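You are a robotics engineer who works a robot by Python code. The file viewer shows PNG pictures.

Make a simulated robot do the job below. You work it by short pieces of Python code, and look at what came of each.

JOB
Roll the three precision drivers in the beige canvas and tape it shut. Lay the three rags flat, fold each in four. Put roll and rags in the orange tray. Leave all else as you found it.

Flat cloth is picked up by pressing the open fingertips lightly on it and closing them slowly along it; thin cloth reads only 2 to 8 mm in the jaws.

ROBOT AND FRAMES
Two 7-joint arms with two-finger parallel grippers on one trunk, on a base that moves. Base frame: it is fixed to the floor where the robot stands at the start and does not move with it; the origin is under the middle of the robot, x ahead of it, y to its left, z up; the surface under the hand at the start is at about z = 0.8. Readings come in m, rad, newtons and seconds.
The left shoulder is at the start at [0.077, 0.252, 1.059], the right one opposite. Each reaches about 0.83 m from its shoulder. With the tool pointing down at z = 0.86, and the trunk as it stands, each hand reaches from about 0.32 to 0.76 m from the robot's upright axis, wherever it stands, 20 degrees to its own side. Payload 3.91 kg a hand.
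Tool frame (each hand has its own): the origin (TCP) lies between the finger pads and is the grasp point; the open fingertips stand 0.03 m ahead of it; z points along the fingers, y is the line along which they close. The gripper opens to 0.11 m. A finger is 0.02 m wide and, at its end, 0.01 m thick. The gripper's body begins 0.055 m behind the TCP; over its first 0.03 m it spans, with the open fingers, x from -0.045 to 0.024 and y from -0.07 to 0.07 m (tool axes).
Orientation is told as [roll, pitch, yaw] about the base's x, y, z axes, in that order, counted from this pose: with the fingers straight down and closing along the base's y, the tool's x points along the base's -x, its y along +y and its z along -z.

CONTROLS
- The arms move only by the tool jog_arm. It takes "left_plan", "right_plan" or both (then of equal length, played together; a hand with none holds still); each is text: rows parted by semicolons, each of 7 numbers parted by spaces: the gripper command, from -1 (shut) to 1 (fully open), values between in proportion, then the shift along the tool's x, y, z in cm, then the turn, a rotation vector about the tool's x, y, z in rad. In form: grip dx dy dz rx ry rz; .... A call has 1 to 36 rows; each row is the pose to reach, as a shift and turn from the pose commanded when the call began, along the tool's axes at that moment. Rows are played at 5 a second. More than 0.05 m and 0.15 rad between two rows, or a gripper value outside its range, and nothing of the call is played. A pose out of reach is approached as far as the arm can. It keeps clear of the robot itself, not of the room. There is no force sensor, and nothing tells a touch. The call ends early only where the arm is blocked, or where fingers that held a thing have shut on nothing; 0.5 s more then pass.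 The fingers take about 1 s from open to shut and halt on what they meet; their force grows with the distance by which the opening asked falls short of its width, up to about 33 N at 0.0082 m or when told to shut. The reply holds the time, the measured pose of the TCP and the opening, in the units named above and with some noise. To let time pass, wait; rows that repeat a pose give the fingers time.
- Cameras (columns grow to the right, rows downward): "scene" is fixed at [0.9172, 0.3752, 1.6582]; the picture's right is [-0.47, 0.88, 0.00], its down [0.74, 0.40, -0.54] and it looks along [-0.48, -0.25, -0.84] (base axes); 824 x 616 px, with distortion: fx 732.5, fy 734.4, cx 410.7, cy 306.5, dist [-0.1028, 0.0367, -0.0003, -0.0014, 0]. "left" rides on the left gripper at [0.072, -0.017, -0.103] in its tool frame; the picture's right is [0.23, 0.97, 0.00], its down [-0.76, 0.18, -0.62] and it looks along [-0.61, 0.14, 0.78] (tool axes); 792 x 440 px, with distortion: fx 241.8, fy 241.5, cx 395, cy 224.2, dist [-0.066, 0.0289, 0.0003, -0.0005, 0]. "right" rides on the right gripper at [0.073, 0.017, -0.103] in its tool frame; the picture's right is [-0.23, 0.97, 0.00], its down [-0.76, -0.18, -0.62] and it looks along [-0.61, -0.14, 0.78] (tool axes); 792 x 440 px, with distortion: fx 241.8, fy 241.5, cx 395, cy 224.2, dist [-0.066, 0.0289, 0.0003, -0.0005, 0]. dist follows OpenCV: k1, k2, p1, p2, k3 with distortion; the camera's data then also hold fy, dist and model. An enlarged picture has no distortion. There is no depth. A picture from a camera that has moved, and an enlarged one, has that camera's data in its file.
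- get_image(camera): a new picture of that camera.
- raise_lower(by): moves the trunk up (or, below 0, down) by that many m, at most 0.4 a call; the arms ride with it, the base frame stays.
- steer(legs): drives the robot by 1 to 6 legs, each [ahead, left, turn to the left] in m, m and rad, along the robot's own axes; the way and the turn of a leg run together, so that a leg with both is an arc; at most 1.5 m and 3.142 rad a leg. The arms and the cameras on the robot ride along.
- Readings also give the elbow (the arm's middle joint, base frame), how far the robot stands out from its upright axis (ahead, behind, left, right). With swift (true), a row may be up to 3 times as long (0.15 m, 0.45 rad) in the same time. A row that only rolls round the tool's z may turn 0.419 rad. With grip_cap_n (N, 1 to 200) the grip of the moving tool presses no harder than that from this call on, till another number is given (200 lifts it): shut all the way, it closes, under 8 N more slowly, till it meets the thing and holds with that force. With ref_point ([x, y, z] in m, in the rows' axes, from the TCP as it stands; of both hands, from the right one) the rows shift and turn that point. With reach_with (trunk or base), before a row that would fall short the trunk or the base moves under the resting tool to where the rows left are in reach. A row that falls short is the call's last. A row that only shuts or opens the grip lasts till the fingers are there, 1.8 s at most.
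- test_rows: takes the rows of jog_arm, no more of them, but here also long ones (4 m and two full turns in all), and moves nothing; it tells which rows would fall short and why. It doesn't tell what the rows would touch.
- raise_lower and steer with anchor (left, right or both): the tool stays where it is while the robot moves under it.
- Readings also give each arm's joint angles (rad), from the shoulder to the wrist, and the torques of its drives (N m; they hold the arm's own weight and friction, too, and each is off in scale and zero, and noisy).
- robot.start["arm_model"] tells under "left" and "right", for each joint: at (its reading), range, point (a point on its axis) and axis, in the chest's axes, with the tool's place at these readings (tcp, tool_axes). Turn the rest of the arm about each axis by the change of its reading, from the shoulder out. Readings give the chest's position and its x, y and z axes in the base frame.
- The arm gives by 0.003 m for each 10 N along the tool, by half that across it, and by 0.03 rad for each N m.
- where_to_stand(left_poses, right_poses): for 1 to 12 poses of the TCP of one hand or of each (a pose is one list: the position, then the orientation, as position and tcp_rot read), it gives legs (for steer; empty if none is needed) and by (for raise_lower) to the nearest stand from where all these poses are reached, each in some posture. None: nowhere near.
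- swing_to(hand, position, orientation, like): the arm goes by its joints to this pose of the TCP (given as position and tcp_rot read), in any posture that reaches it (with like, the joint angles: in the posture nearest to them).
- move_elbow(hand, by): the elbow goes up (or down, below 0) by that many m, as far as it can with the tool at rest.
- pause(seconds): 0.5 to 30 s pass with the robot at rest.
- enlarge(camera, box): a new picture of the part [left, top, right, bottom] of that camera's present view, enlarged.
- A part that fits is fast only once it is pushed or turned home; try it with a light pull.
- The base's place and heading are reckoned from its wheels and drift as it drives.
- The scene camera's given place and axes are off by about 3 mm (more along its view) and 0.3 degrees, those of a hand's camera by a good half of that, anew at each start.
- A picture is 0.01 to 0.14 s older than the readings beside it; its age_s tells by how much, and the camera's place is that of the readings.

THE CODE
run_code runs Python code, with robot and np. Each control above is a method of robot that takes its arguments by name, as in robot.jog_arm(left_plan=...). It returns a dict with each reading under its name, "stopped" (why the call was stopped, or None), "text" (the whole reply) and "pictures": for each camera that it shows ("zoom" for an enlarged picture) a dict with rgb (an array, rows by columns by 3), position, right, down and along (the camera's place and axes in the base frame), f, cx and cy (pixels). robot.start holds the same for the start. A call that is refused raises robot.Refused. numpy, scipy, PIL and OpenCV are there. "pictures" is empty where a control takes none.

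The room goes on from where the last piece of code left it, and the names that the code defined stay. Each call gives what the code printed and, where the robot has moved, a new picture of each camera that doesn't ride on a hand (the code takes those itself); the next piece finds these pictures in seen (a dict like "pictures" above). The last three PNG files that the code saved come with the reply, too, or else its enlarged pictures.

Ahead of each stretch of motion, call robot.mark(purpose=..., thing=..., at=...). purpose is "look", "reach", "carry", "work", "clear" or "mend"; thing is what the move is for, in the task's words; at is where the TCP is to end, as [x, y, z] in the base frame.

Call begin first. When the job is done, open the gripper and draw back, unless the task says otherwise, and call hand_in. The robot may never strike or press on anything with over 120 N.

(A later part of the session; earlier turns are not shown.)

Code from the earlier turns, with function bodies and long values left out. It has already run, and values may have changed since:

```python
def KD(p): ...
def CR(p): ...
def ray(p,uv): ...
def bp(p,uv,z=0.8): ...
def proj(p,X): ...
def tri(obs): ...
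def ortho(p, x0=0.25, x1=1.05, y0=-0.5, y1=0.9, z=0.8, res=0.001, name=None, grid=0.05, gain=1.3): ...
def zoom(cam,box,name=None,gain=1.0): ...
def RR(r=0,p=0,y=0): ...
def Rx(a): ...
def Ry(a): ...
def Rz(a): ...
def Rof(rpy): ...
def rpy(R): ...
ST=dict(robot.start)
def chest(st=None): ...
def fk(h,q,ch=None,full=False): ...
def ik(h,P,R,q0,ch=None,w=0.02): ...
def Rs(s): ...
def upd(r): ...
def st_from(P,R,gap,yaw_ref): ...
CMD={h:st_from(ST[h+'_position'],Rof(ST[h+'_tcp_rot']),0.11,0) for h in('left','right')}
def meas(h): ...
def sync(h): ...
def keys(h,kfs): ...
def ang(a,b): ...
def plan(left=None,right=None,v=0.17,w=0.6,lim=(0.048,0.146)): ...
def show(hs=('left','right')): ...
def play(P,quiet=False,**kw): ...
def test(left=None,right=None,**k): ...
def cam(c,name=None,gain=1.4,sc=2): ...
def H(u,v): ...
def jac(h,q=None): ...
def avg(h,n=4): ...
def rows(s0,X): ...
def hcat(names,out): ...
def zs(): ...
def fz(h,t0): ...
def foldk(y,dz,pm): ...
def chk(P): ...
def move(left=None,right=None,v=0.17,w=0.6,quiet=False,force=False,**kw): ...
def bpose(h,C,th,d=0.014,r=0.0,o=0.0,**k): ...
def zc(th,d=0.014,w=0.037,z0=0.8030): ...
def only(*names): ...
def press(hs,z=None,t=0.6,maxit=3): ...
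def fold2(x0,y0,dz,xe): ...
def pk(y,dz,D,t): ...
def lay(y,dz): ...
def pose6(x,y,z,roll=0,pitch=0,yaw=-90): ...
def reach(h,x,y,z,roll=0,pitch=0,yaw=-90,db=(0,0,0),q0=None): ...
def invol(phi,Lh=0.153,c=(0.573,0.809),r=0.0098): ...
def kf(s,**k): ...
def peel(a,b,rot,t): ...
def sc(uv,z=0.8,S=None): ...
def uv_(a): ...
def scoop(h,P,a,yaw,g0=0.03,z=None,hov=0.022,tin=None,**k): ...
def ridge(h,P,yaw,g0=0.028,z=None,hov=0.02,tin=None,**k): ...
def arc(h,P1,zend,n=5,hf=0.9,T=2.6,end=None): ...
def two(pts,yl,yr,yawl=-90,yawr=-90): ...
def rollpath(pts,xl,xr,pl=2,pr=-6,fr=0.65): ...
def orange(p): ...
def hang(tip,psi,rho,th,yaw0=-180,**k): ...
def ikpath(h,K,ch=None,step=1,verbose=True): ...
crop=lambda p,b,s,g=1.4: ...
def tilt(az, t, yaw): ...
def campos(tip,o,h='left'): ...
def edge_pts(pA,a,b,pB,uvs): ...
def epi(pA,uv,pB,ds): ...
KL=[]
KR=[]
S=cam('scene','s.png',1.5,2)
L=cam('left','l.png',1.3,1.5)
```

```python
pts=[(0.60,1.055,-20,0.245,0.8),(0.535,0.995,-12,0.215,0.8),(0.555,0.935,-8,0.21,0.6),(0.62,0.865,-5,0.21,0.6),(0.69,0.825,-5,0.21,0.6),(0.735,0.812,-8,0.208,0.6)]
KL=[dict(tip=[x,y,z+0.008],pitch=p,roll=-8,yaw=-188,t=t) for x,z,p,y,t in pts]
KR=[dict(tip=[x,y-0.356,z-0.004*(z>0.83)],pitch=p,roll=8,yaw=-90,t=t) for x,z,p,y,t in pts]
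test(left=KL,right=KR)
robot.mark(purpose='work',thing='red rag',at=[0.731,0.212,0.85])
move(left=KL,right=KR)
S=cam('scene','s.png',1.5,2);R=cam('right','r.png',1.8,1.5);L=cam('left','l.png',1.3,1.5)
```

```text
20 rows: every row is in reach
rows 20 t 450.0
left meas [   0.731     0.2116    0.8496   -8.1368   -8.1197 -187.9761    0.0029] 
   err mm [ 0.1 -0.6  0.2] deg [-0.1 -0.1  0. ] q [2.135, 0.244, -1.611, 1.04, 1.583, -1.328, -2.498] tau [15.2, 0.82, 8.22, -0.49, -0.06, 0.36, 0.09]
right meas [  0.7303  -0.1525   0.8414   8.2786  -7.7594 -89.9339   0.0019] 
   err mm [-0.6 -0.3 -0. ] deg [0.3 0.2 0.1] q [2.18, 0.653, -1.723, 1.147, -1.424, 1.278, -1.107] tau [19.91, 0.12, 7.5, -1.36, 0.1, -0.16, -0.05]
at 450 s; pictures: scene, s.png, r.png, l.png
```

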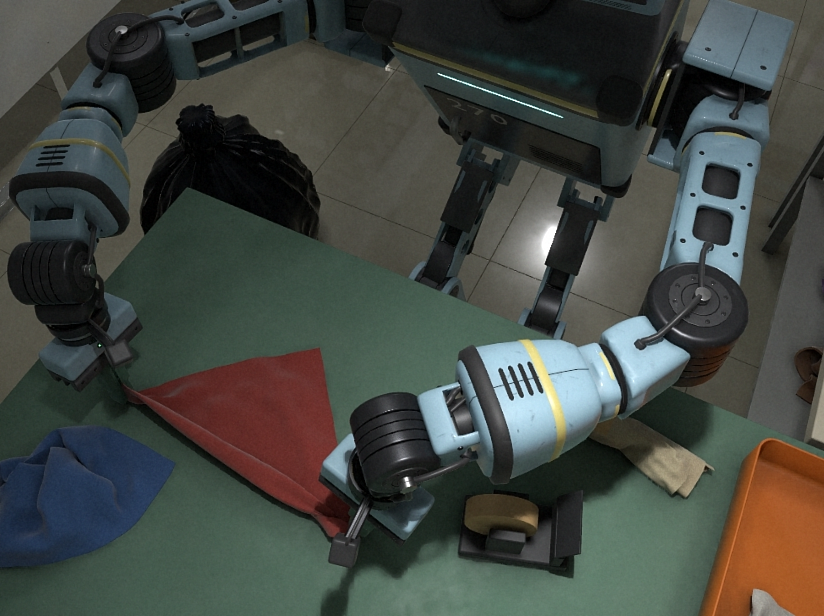

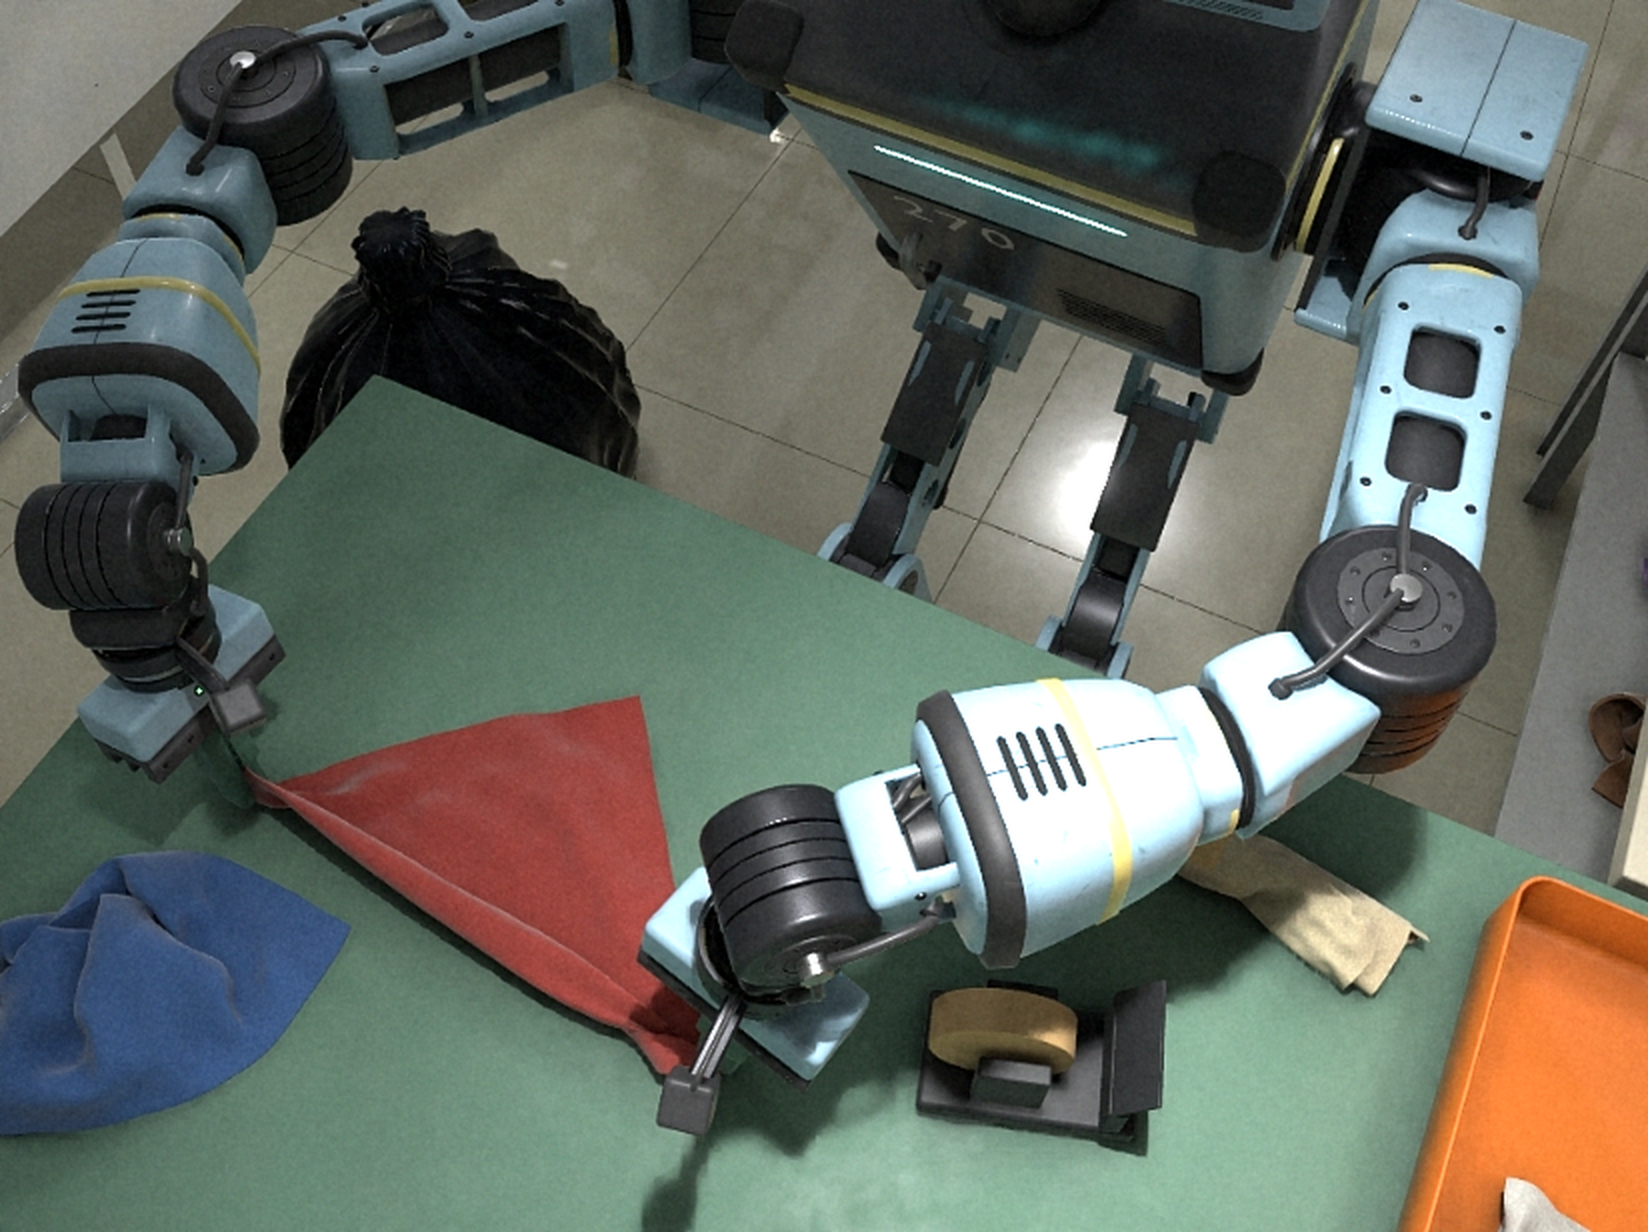

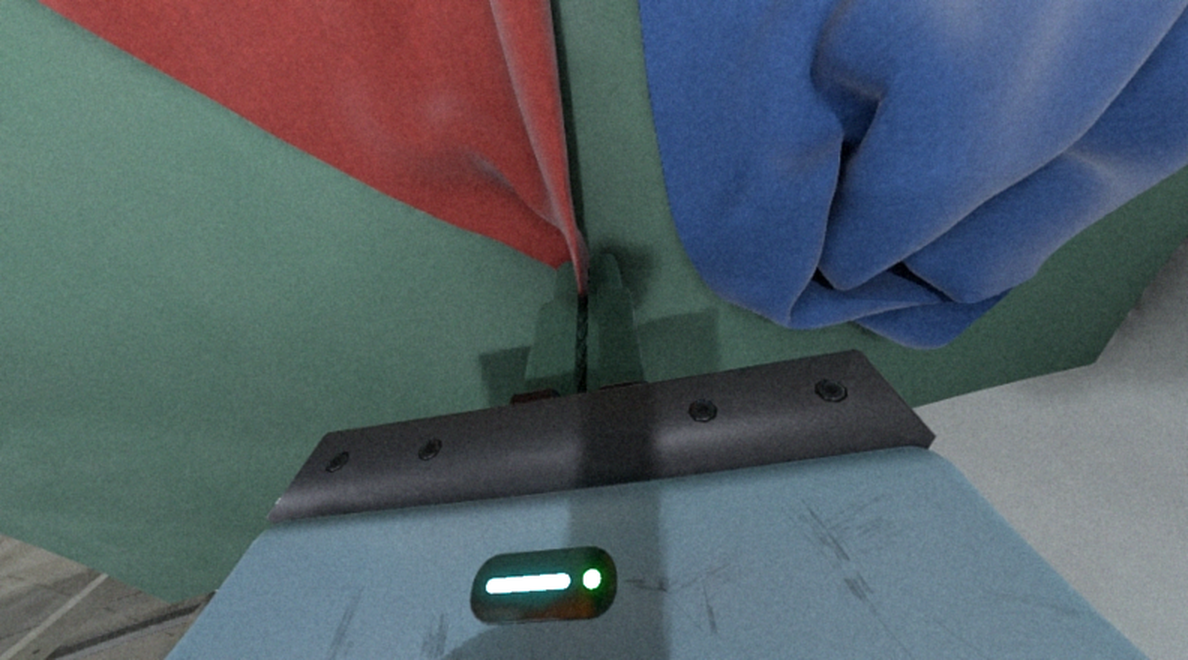

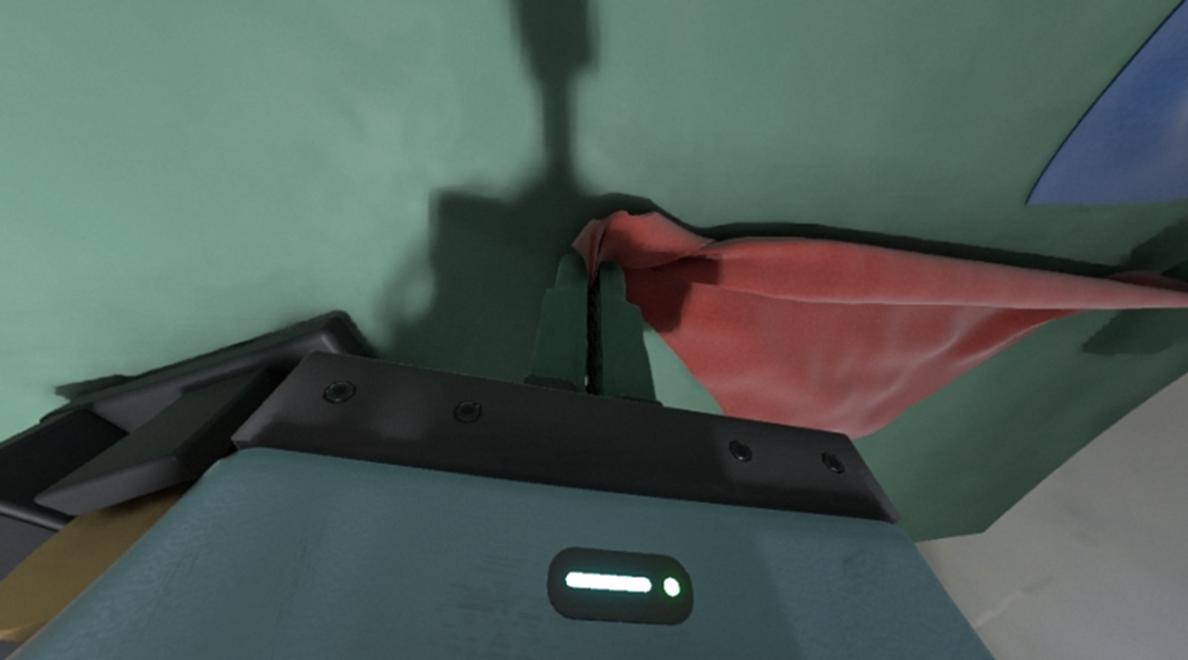

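```python
Z=zoom('scene',(250,310,370,420),'z.png',1.9)
U=sc(H(640,696),0.80,S);print(U)
robot.mark(purpose='reach',thing='red rag side corner',at=[0.585,0.02,0.826])
KL=[dict(g=0.016,t=0.4),dict(dz=0.035,dx=-0.008,g=0.022,t=0.4),dict(p=[0.66,0.13,0.91],roll=-4,pitch=-4,yaw=-165,g=0.034,t=0.8),dict(p=[U[0]+0.031,U[1]-0.01,0.862],roll=0,pitch=0,yaw=-140,g=0.041,t=1.0)]
test(left=KL)
move(left=KL)
L=cam('left','l.png',1.6,1.5);ortho(L,0.52,0.66,-0.05,0.09,z=0.798,res=0.0002,name='a.png',grid=0.01,gain=1.8);
```

```text
[0.5477 0.0323 0.8   ]
13 rows: every row is in reach
rows 13 t 453.8
left meas [   0.5783    0.0221    0.8619   -0.1476    0.1753 -139.9165    0.042 ] 
   err mm [-0.4 -0.2 -0.1] deg [-0.1  0.2  0.1] q [2.187, -0.143, -1.651, 1.143, 1.651, -1.51, -1.161] tau [13.01, 0.35, 9.06, -1.14, 0.06, 0.02, 0.0]
at 454 s; pictures: scene, z.png, l.png, a.png
```

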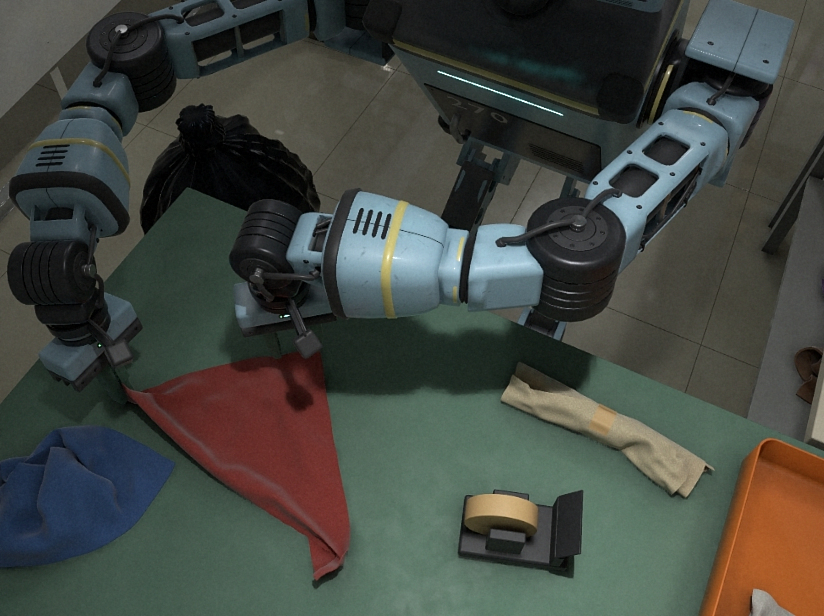

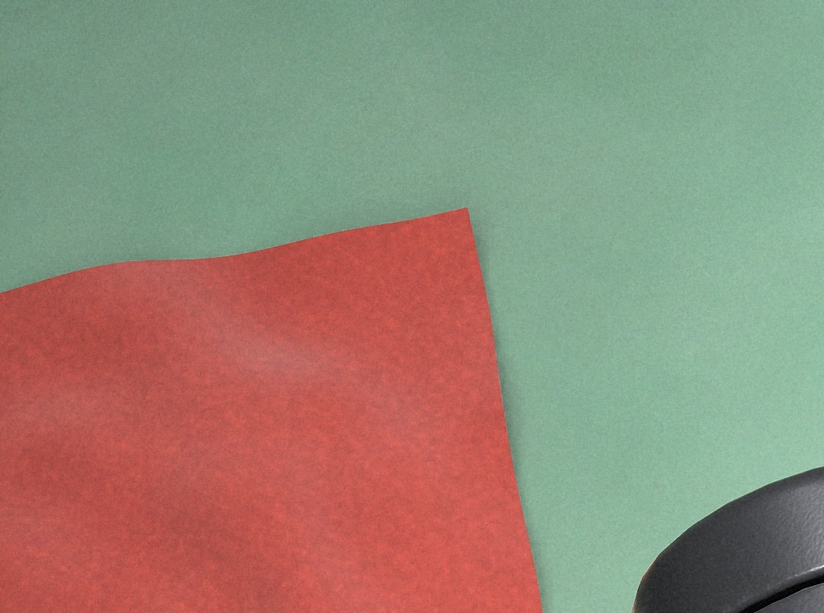

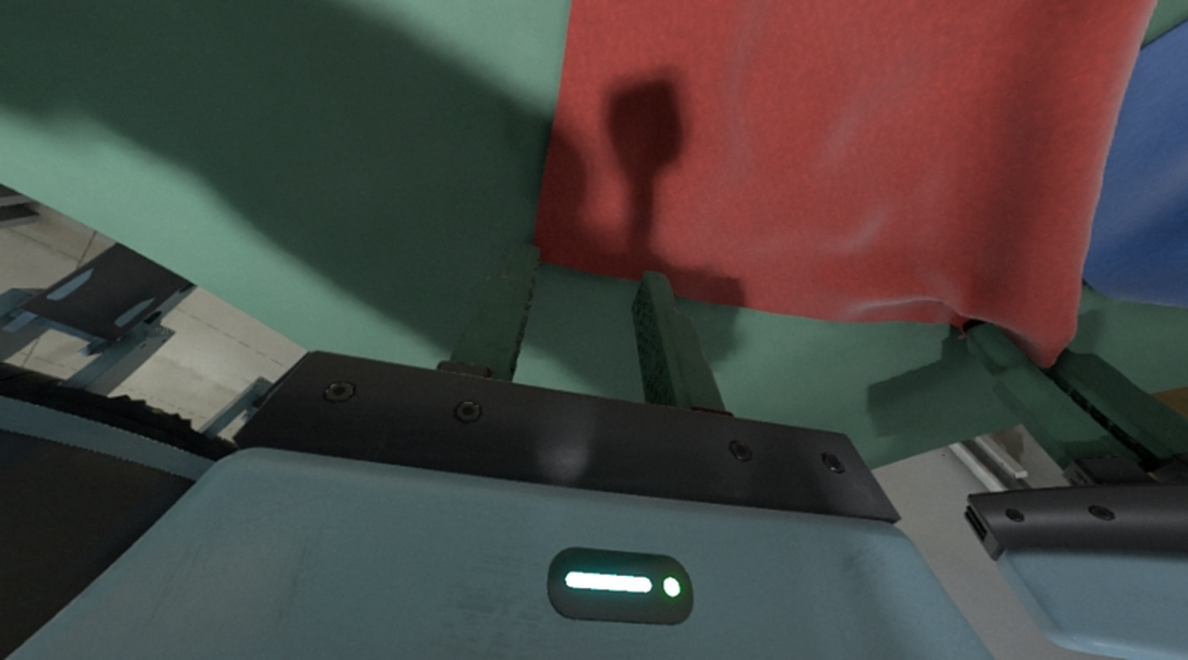

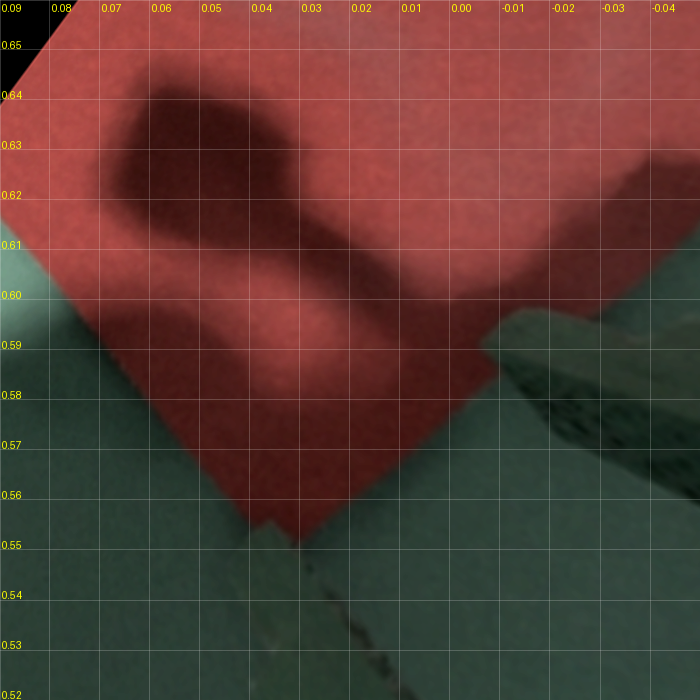

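```python
robot.mark(purpose='reach',thing='red rag side corner',at=[0.581,0.018,0.826])
t0=np.array(ST['left_joint torques'])
move(left=[dict(p=[0.5807,0.0183,0.8258],t=0.6)],quiet=True,force=True)
print('press',round((meas('left')[2]-CMD['left'][2])*1000,1),round(fz('left',t0),1))
if meas('left')[2]-CMD['left'][2]<0.0009 and fz('left',t0)<3:
    move(left=[dict(dz=-0.0015,t=0.2)],quiet=True,force=True);print('press2',round((meas('left')[2]-CMD['left'][2])*1000,1),round(fz('left',t0),1))
move(left=[dict(g=0.013,t=1.4),dict(g=0,t=0.2),dict(t=0.2),dict(dz=0.04,dx=0.004,t=0.4)],force=True)
L=cam('left','l.png',1.6,1.5)
```

```text
press 2.5 4.8
rows 11 t 459.6
left meas [   0.5846    0.0184    0.8662    0.2786   -0.0666 -140.3172    0.0024] 
   err mm [-0.1  0.1  0.4] deg [ 0.3 -0.1 -0.3] q [2.208, -0.169, -1.655, 1.091, 1.667, -1.52, -1.194] tau [13.24, 1.35, 8.7, -1.36, 0.12, -0.06, 0.0]
at 460 s; pictures: scene, l.png
```

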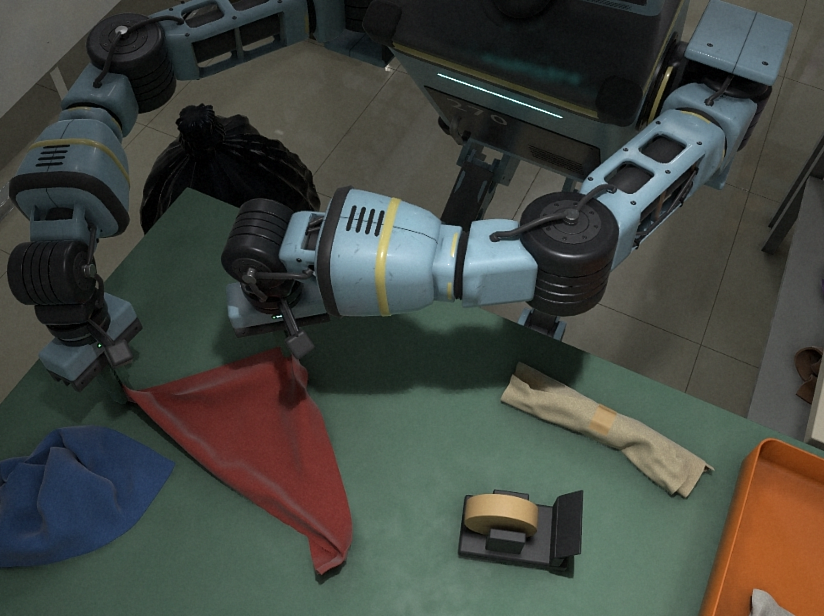

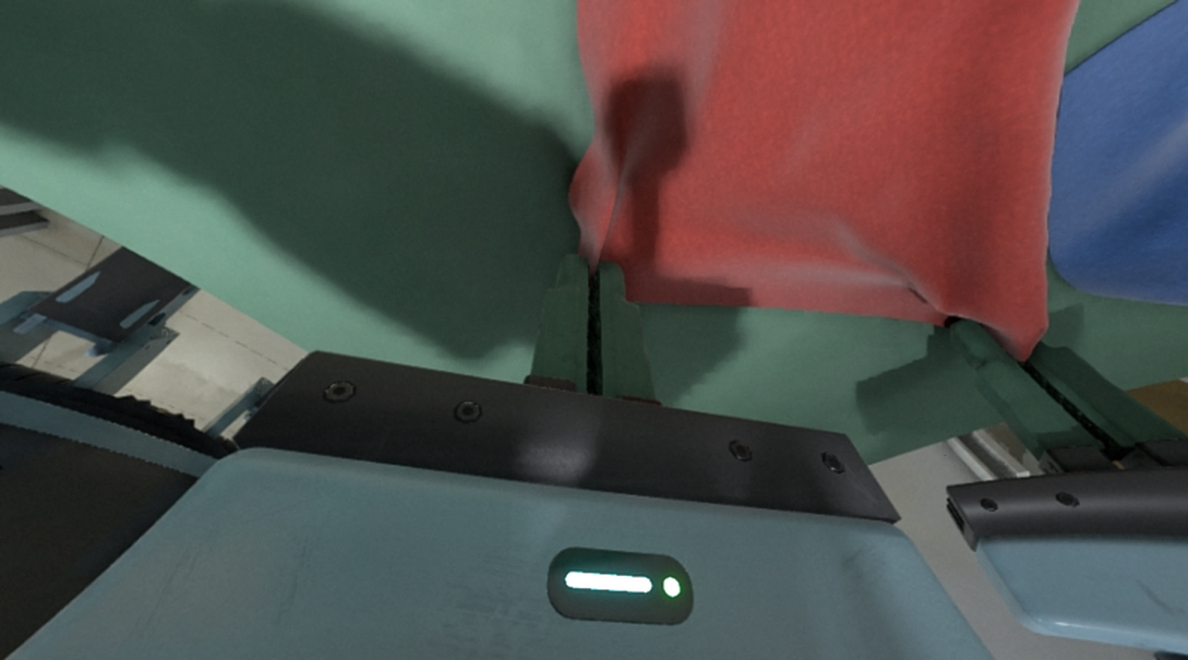

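```python
def pair(M,az,d,pl,pr,yl,yr,t,dzl=0.0,rl=0,rr=0):
    u=np.r_[uv_(az)[:2],0];M=np.array(M,float)
    return dict(tip=M+u*d/2+[0,0,dzl],pitch=pl,roll=rl,yaw=yl,t=t),dict(tip=M-u*d/2,pitch=pr,roll=rr,yaw=yr,t=t)
K=[pair((0.675,-0.03,0.90),122,0.215,-6,-12,-150,-102,0.8,0.008,rr=4),pair((0.715,0.04,1.02),104,0.213,-20,-23,-168,-120,1.0,0.006,rl=-4,rr=4),pair((0.76,0.09,1.14),90,0.213,-34,-34,-182,-135,1.2,0.006,rl=-5,rr=4)]
KL=[k[0] for k in K];KR=[k[1] for k in K]
lay=[pair((x,0.09,z),90,0.213,p,p,-182,-135,t,0.0,rl=-3,rr=3) for x,z,p,t in ((0.715,1.06,-28,0.6),(0.535,0.865,-20,1.4),(0.465,0.815,-18,0.6),(0.44,0.803,-16,0.6))]
test(left=KL+[k[0] for k in lay],right=KR+[k[1] for k in lay])
robot.mark(purpose='work',thing='red rag',at=[0.743,0.2,1.17])
move(left=KL,right=KR)
S=cam('scene','s.png',1.5,2);R=cam('right','r.png',1.8,1.5);L=cam('left','l.png',1.3,1.5)
```

```text
31 rows: every row is in reach
rows 15 t 463.1
left meas [   0.7435    0.1988    1.1713   -5.0069  -33.935  -182.0762    0.0024] 
   err mm [ 0.2 -0.3  0.5] deg [-0.   0.1 -0.1] q [2.625, 0.169, -1.513, 0.956, 1.52, -1.477, -2.396] tau [14.04, 2.22, 7.02, -1.63, -0.31, 0.65, 0.07]
right meas [   0.7436   -0.0196    1.1654    4.0822  -33.7029 -134.8241    0.0019] 
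   err mm [ 0.3 -1.   0.6] deg [0.1 0.3 0.2] q [2.686, 0.382, -1.655, 1.114, -1.513, 1.414, -0.061] tau [19.0, -0.44, 6.79, -2.94, -0.21, -0.44, -0.09]
at 464 s; pictures: scene, s.png, r.png, l.png
```

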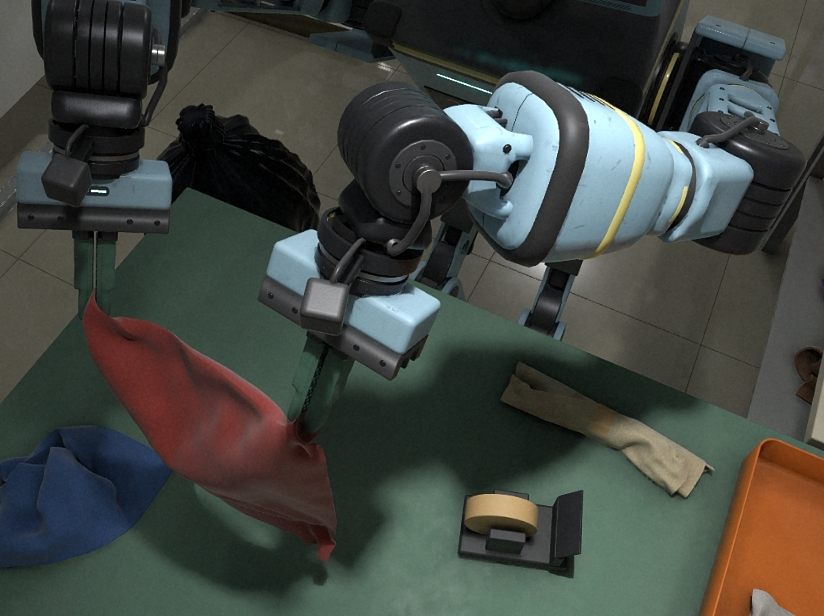

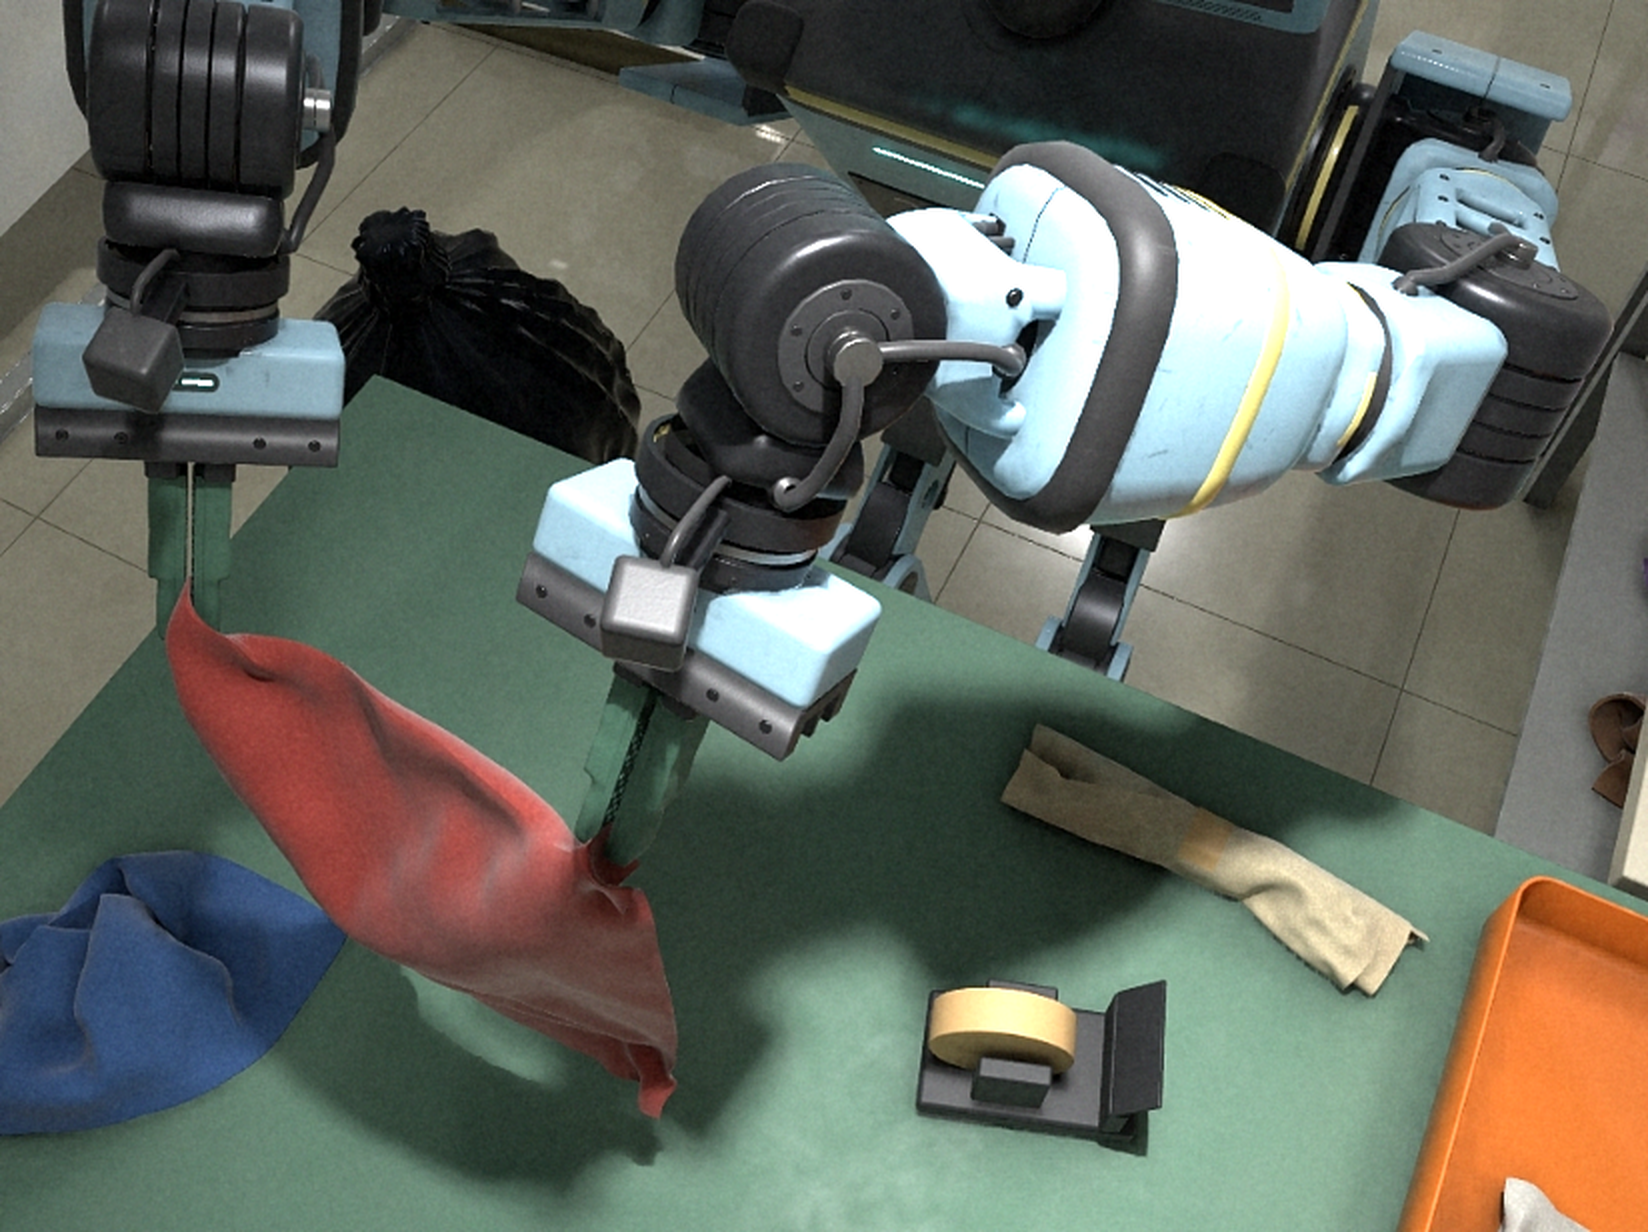

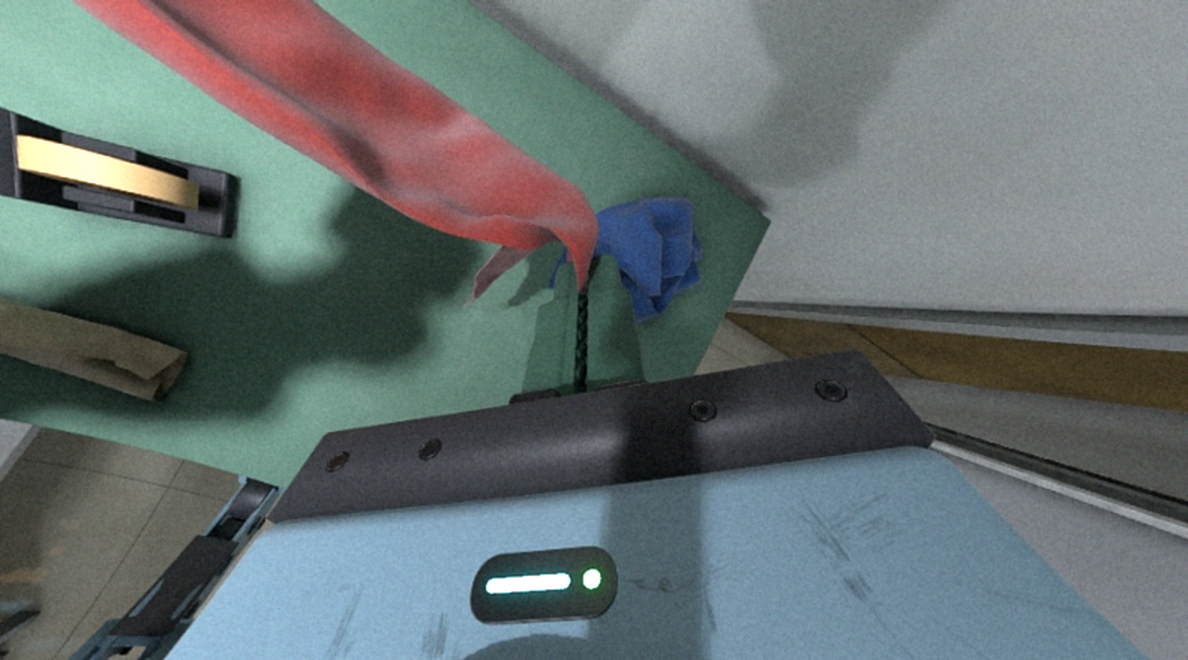

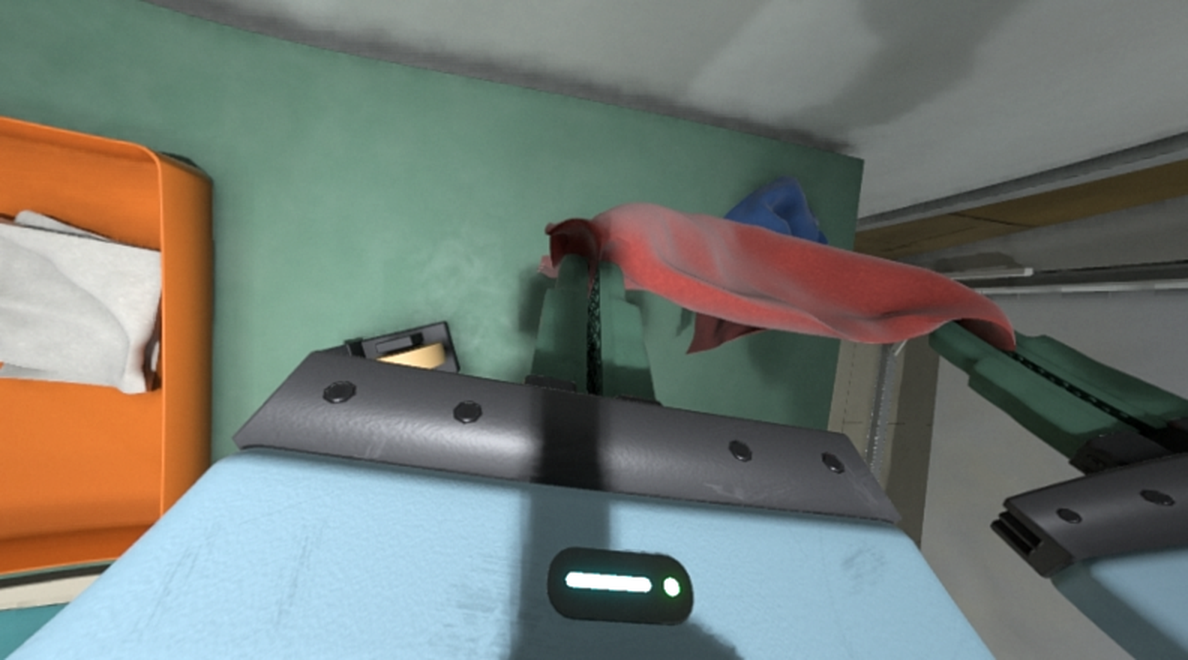

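```python
Z4=zoom('right',(270,110,430,230),'z.png',2.2);Z6=zoom('left',(340,120,560,250),'z3.png',1.8)
print('V',tri([(L,(688/1.5,353/1.5)),(R,(470/1.5,304/1.5))]))
print('T',tri([(L,(541/1.5,268/1.5)),(S,H(655,1118))]))
ortho(S,0.6,0.95,-0.1,0.3,z=0.8,res=0.0005,name='a.png',gain=2.5);
```

```text
V (array([0.7086, 0.0323, 0.9041]), [0.0005, 0.0005])
T (array([0.7888, 0.2083, 0.862 ]), [0.0025, 0.0025])
at 464 s; pictures: z.png, z3.png, a.png
```

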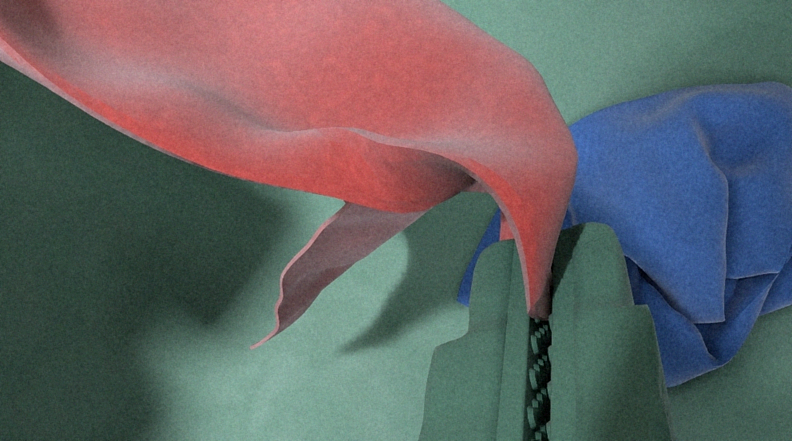

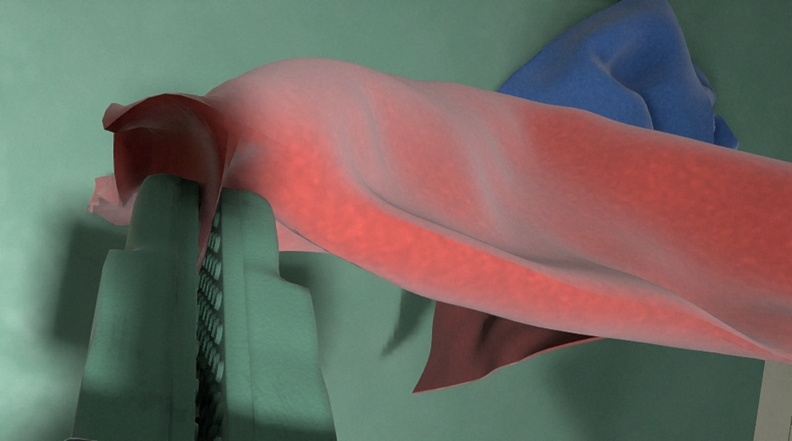

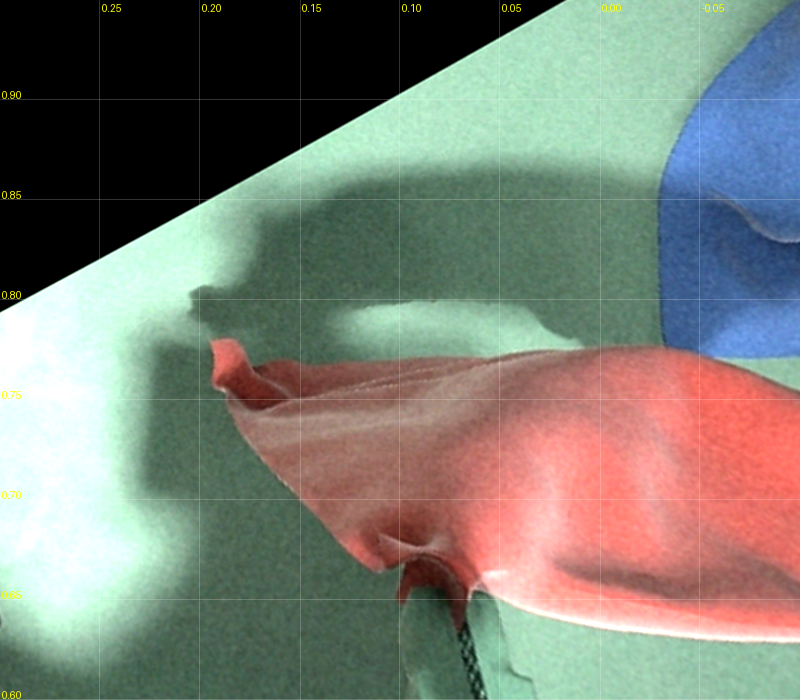

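```python
lay=[pair((x,0.11,z),90,0.215,p,p,yl,yr,t,0.004,rl=-4,rr=4) for x,z,p,yl,yr,t in ((0.58,1.135,-28,-186,-122,1.0),(0.46,1.095,-20,-190,-110,1.0),(0.49,1.045,-14,-192,-104,0.6),(0.565,0.975,-8,-194,-98,0.6),(0.655,0.895,-6,-196,-92,0.6),(0.725,0.845,-7,-198,-90,0.6),(0.765,0.826,-11,-198,-90,0.6))]
KL=[k[0] for k in lay];KR=[k[1] for k in lay]
print(ikpath('left',KL,step=4,verbose=False),ikpath('right',KR,step=4,verbose=False))
test(left=KL,right=KR)
```

```text
[] []
25 rows: left hand would fall short: row 7, 8, 9, 10, 11, 12 (row 7: the arm would meet the robot's body; short by 0.021 m and 0.017 rad; another posture of the arm reaches the last pose; with reach_with the robot looks for a place from which the rows are in reach)
right hand would fall short: row 6, 7, 8, 9, 10, 11, 12, 13 (row 6: the arm would meet the robot's body; short by 0.005 m and 0.0 rad; another posture of the arm reaches the last pose; with reach_with the robot looks for a place from which the rows are in reach)
at 464 s; pictures: scene
```

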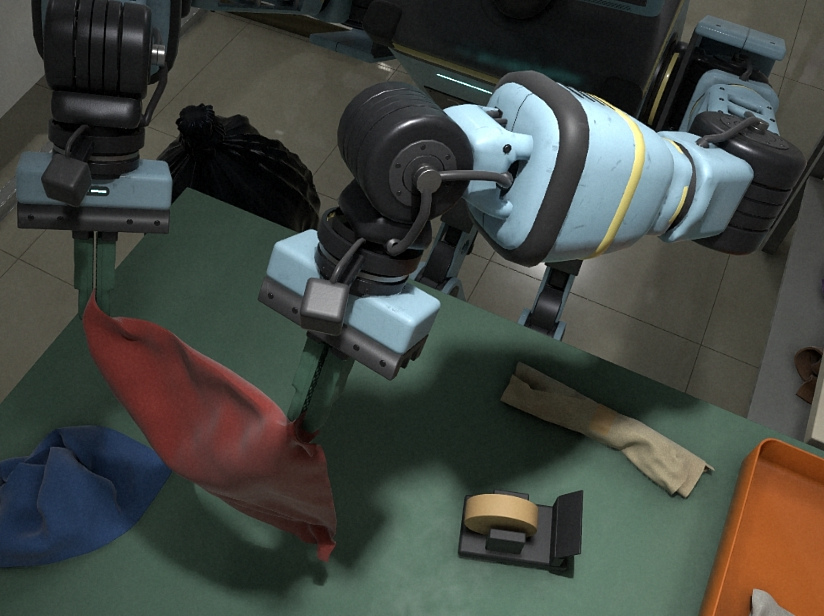

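```python
def mk(x0,p0,r):
    pts=((0.60,1.135,-25,-186,-122,1.0),(x0,1.095,p0,-190,-110,1.0),(x0+0.025,1.045,p0+3,-192,-104,0.6),(x0+0.095,0.975,-6,-194,-98,0.6),(x0+0.18,0.895,-6,-196,-92,0.6),(x0+0.25,0.845,-9,-198,-90,0.6),(x0+0.29,0.826,-14,-198,-90,0.6))
    lay=[pair((x,0.11,z),90,0.215,p,p,yl,yr,t,0.004,rl=-r,rr=r) for x,z,p,yl,yr,t in pts]
    return [k[0] for k in lay],[k[1] for k in lay]
for x0,p0,r in ((0.475,-10,4),(0.475,-4,8),(0.49,-14,4),(0.49,-8,10),(0.505,-12,6)):
    KL,KR=mk(x0,p0,r);print(x0,p0,r,chk(plan(KL,KR))[:330].replace('\n',' / '))
```

```text
0.475 -10 4 left hand would fall short: row 9, 10 (row 9: the arm would meet the robot's body; short by 0.007 m and 0.017 rad; another posture of the arm reaches the last pose; with reach_with the robot looks for a place from which the rows are in reach) / right hand would fall short: row 8, 9, 10, 11 (row 8: the arm would meet the robot's bo
0.475 -4 8 every row is in reach
0.49 -14 4 left hand would fall short: row 9, 10 (row 9: the arm would meet the robot's body; short by 0.004 m and 0.0 rad; another posture of the arm reaches the last pose; with reach_with the robot looks for a place from which the rows are in reach) / right hand would fall short: row 8, 9, 10, 11 (row 8: the arm would meet the robot's body
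0.49 -8 10 every row is in reach
0.505 -12 6 every row is in reach
at 464 s; pictures: scene
```

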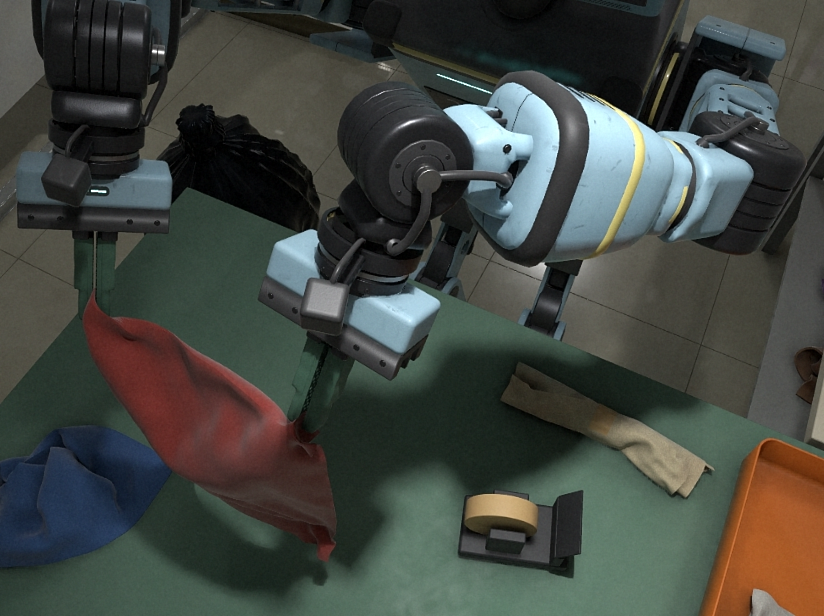

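```python
KL,KR=mk(0.475,-4,8)
robot.mark(purpose='work',thing='red rag',at=[0.758,0.222,0.859])
move(left=KL,right=KR)
S=cam('scene','s.png',1.5,2);R=cam('right','r.png',1.8,1.5);L=cam('left','l.png',1.3,1.5)
```

```text
rows 25 t 469.4
left meas [   0.7575    0.2217    0.8588   -8.1464  -13.9927 -198.0581    0.0026] 
   err mm [-0.3  0.  -0. ] deg [-0.1  0.  -0.1] q [2.152, 0.246, -1.616, 1.004, 1.536, -1.262, -2.709] tau [15.67, 0.54, 8.29, -0.55, -0.02, 0.43, 0.06]
right meas [  0.7572  -0.002    0.8549   7.8757 -13.7556 -90.1219   0.0019] 
   err mm [-0.6 -0.3  0.1] deg [-0.1  0.2 -0.1] q [2.135, 0.358, -1.593, 1.072, -1.621, 1.271, -0.86] tau [21.3, 0.19, 7.22, -1.08, 0.01, -0.29, -0.16]
at 469 s; pictures: scene, s.png, r.png, l.png
```

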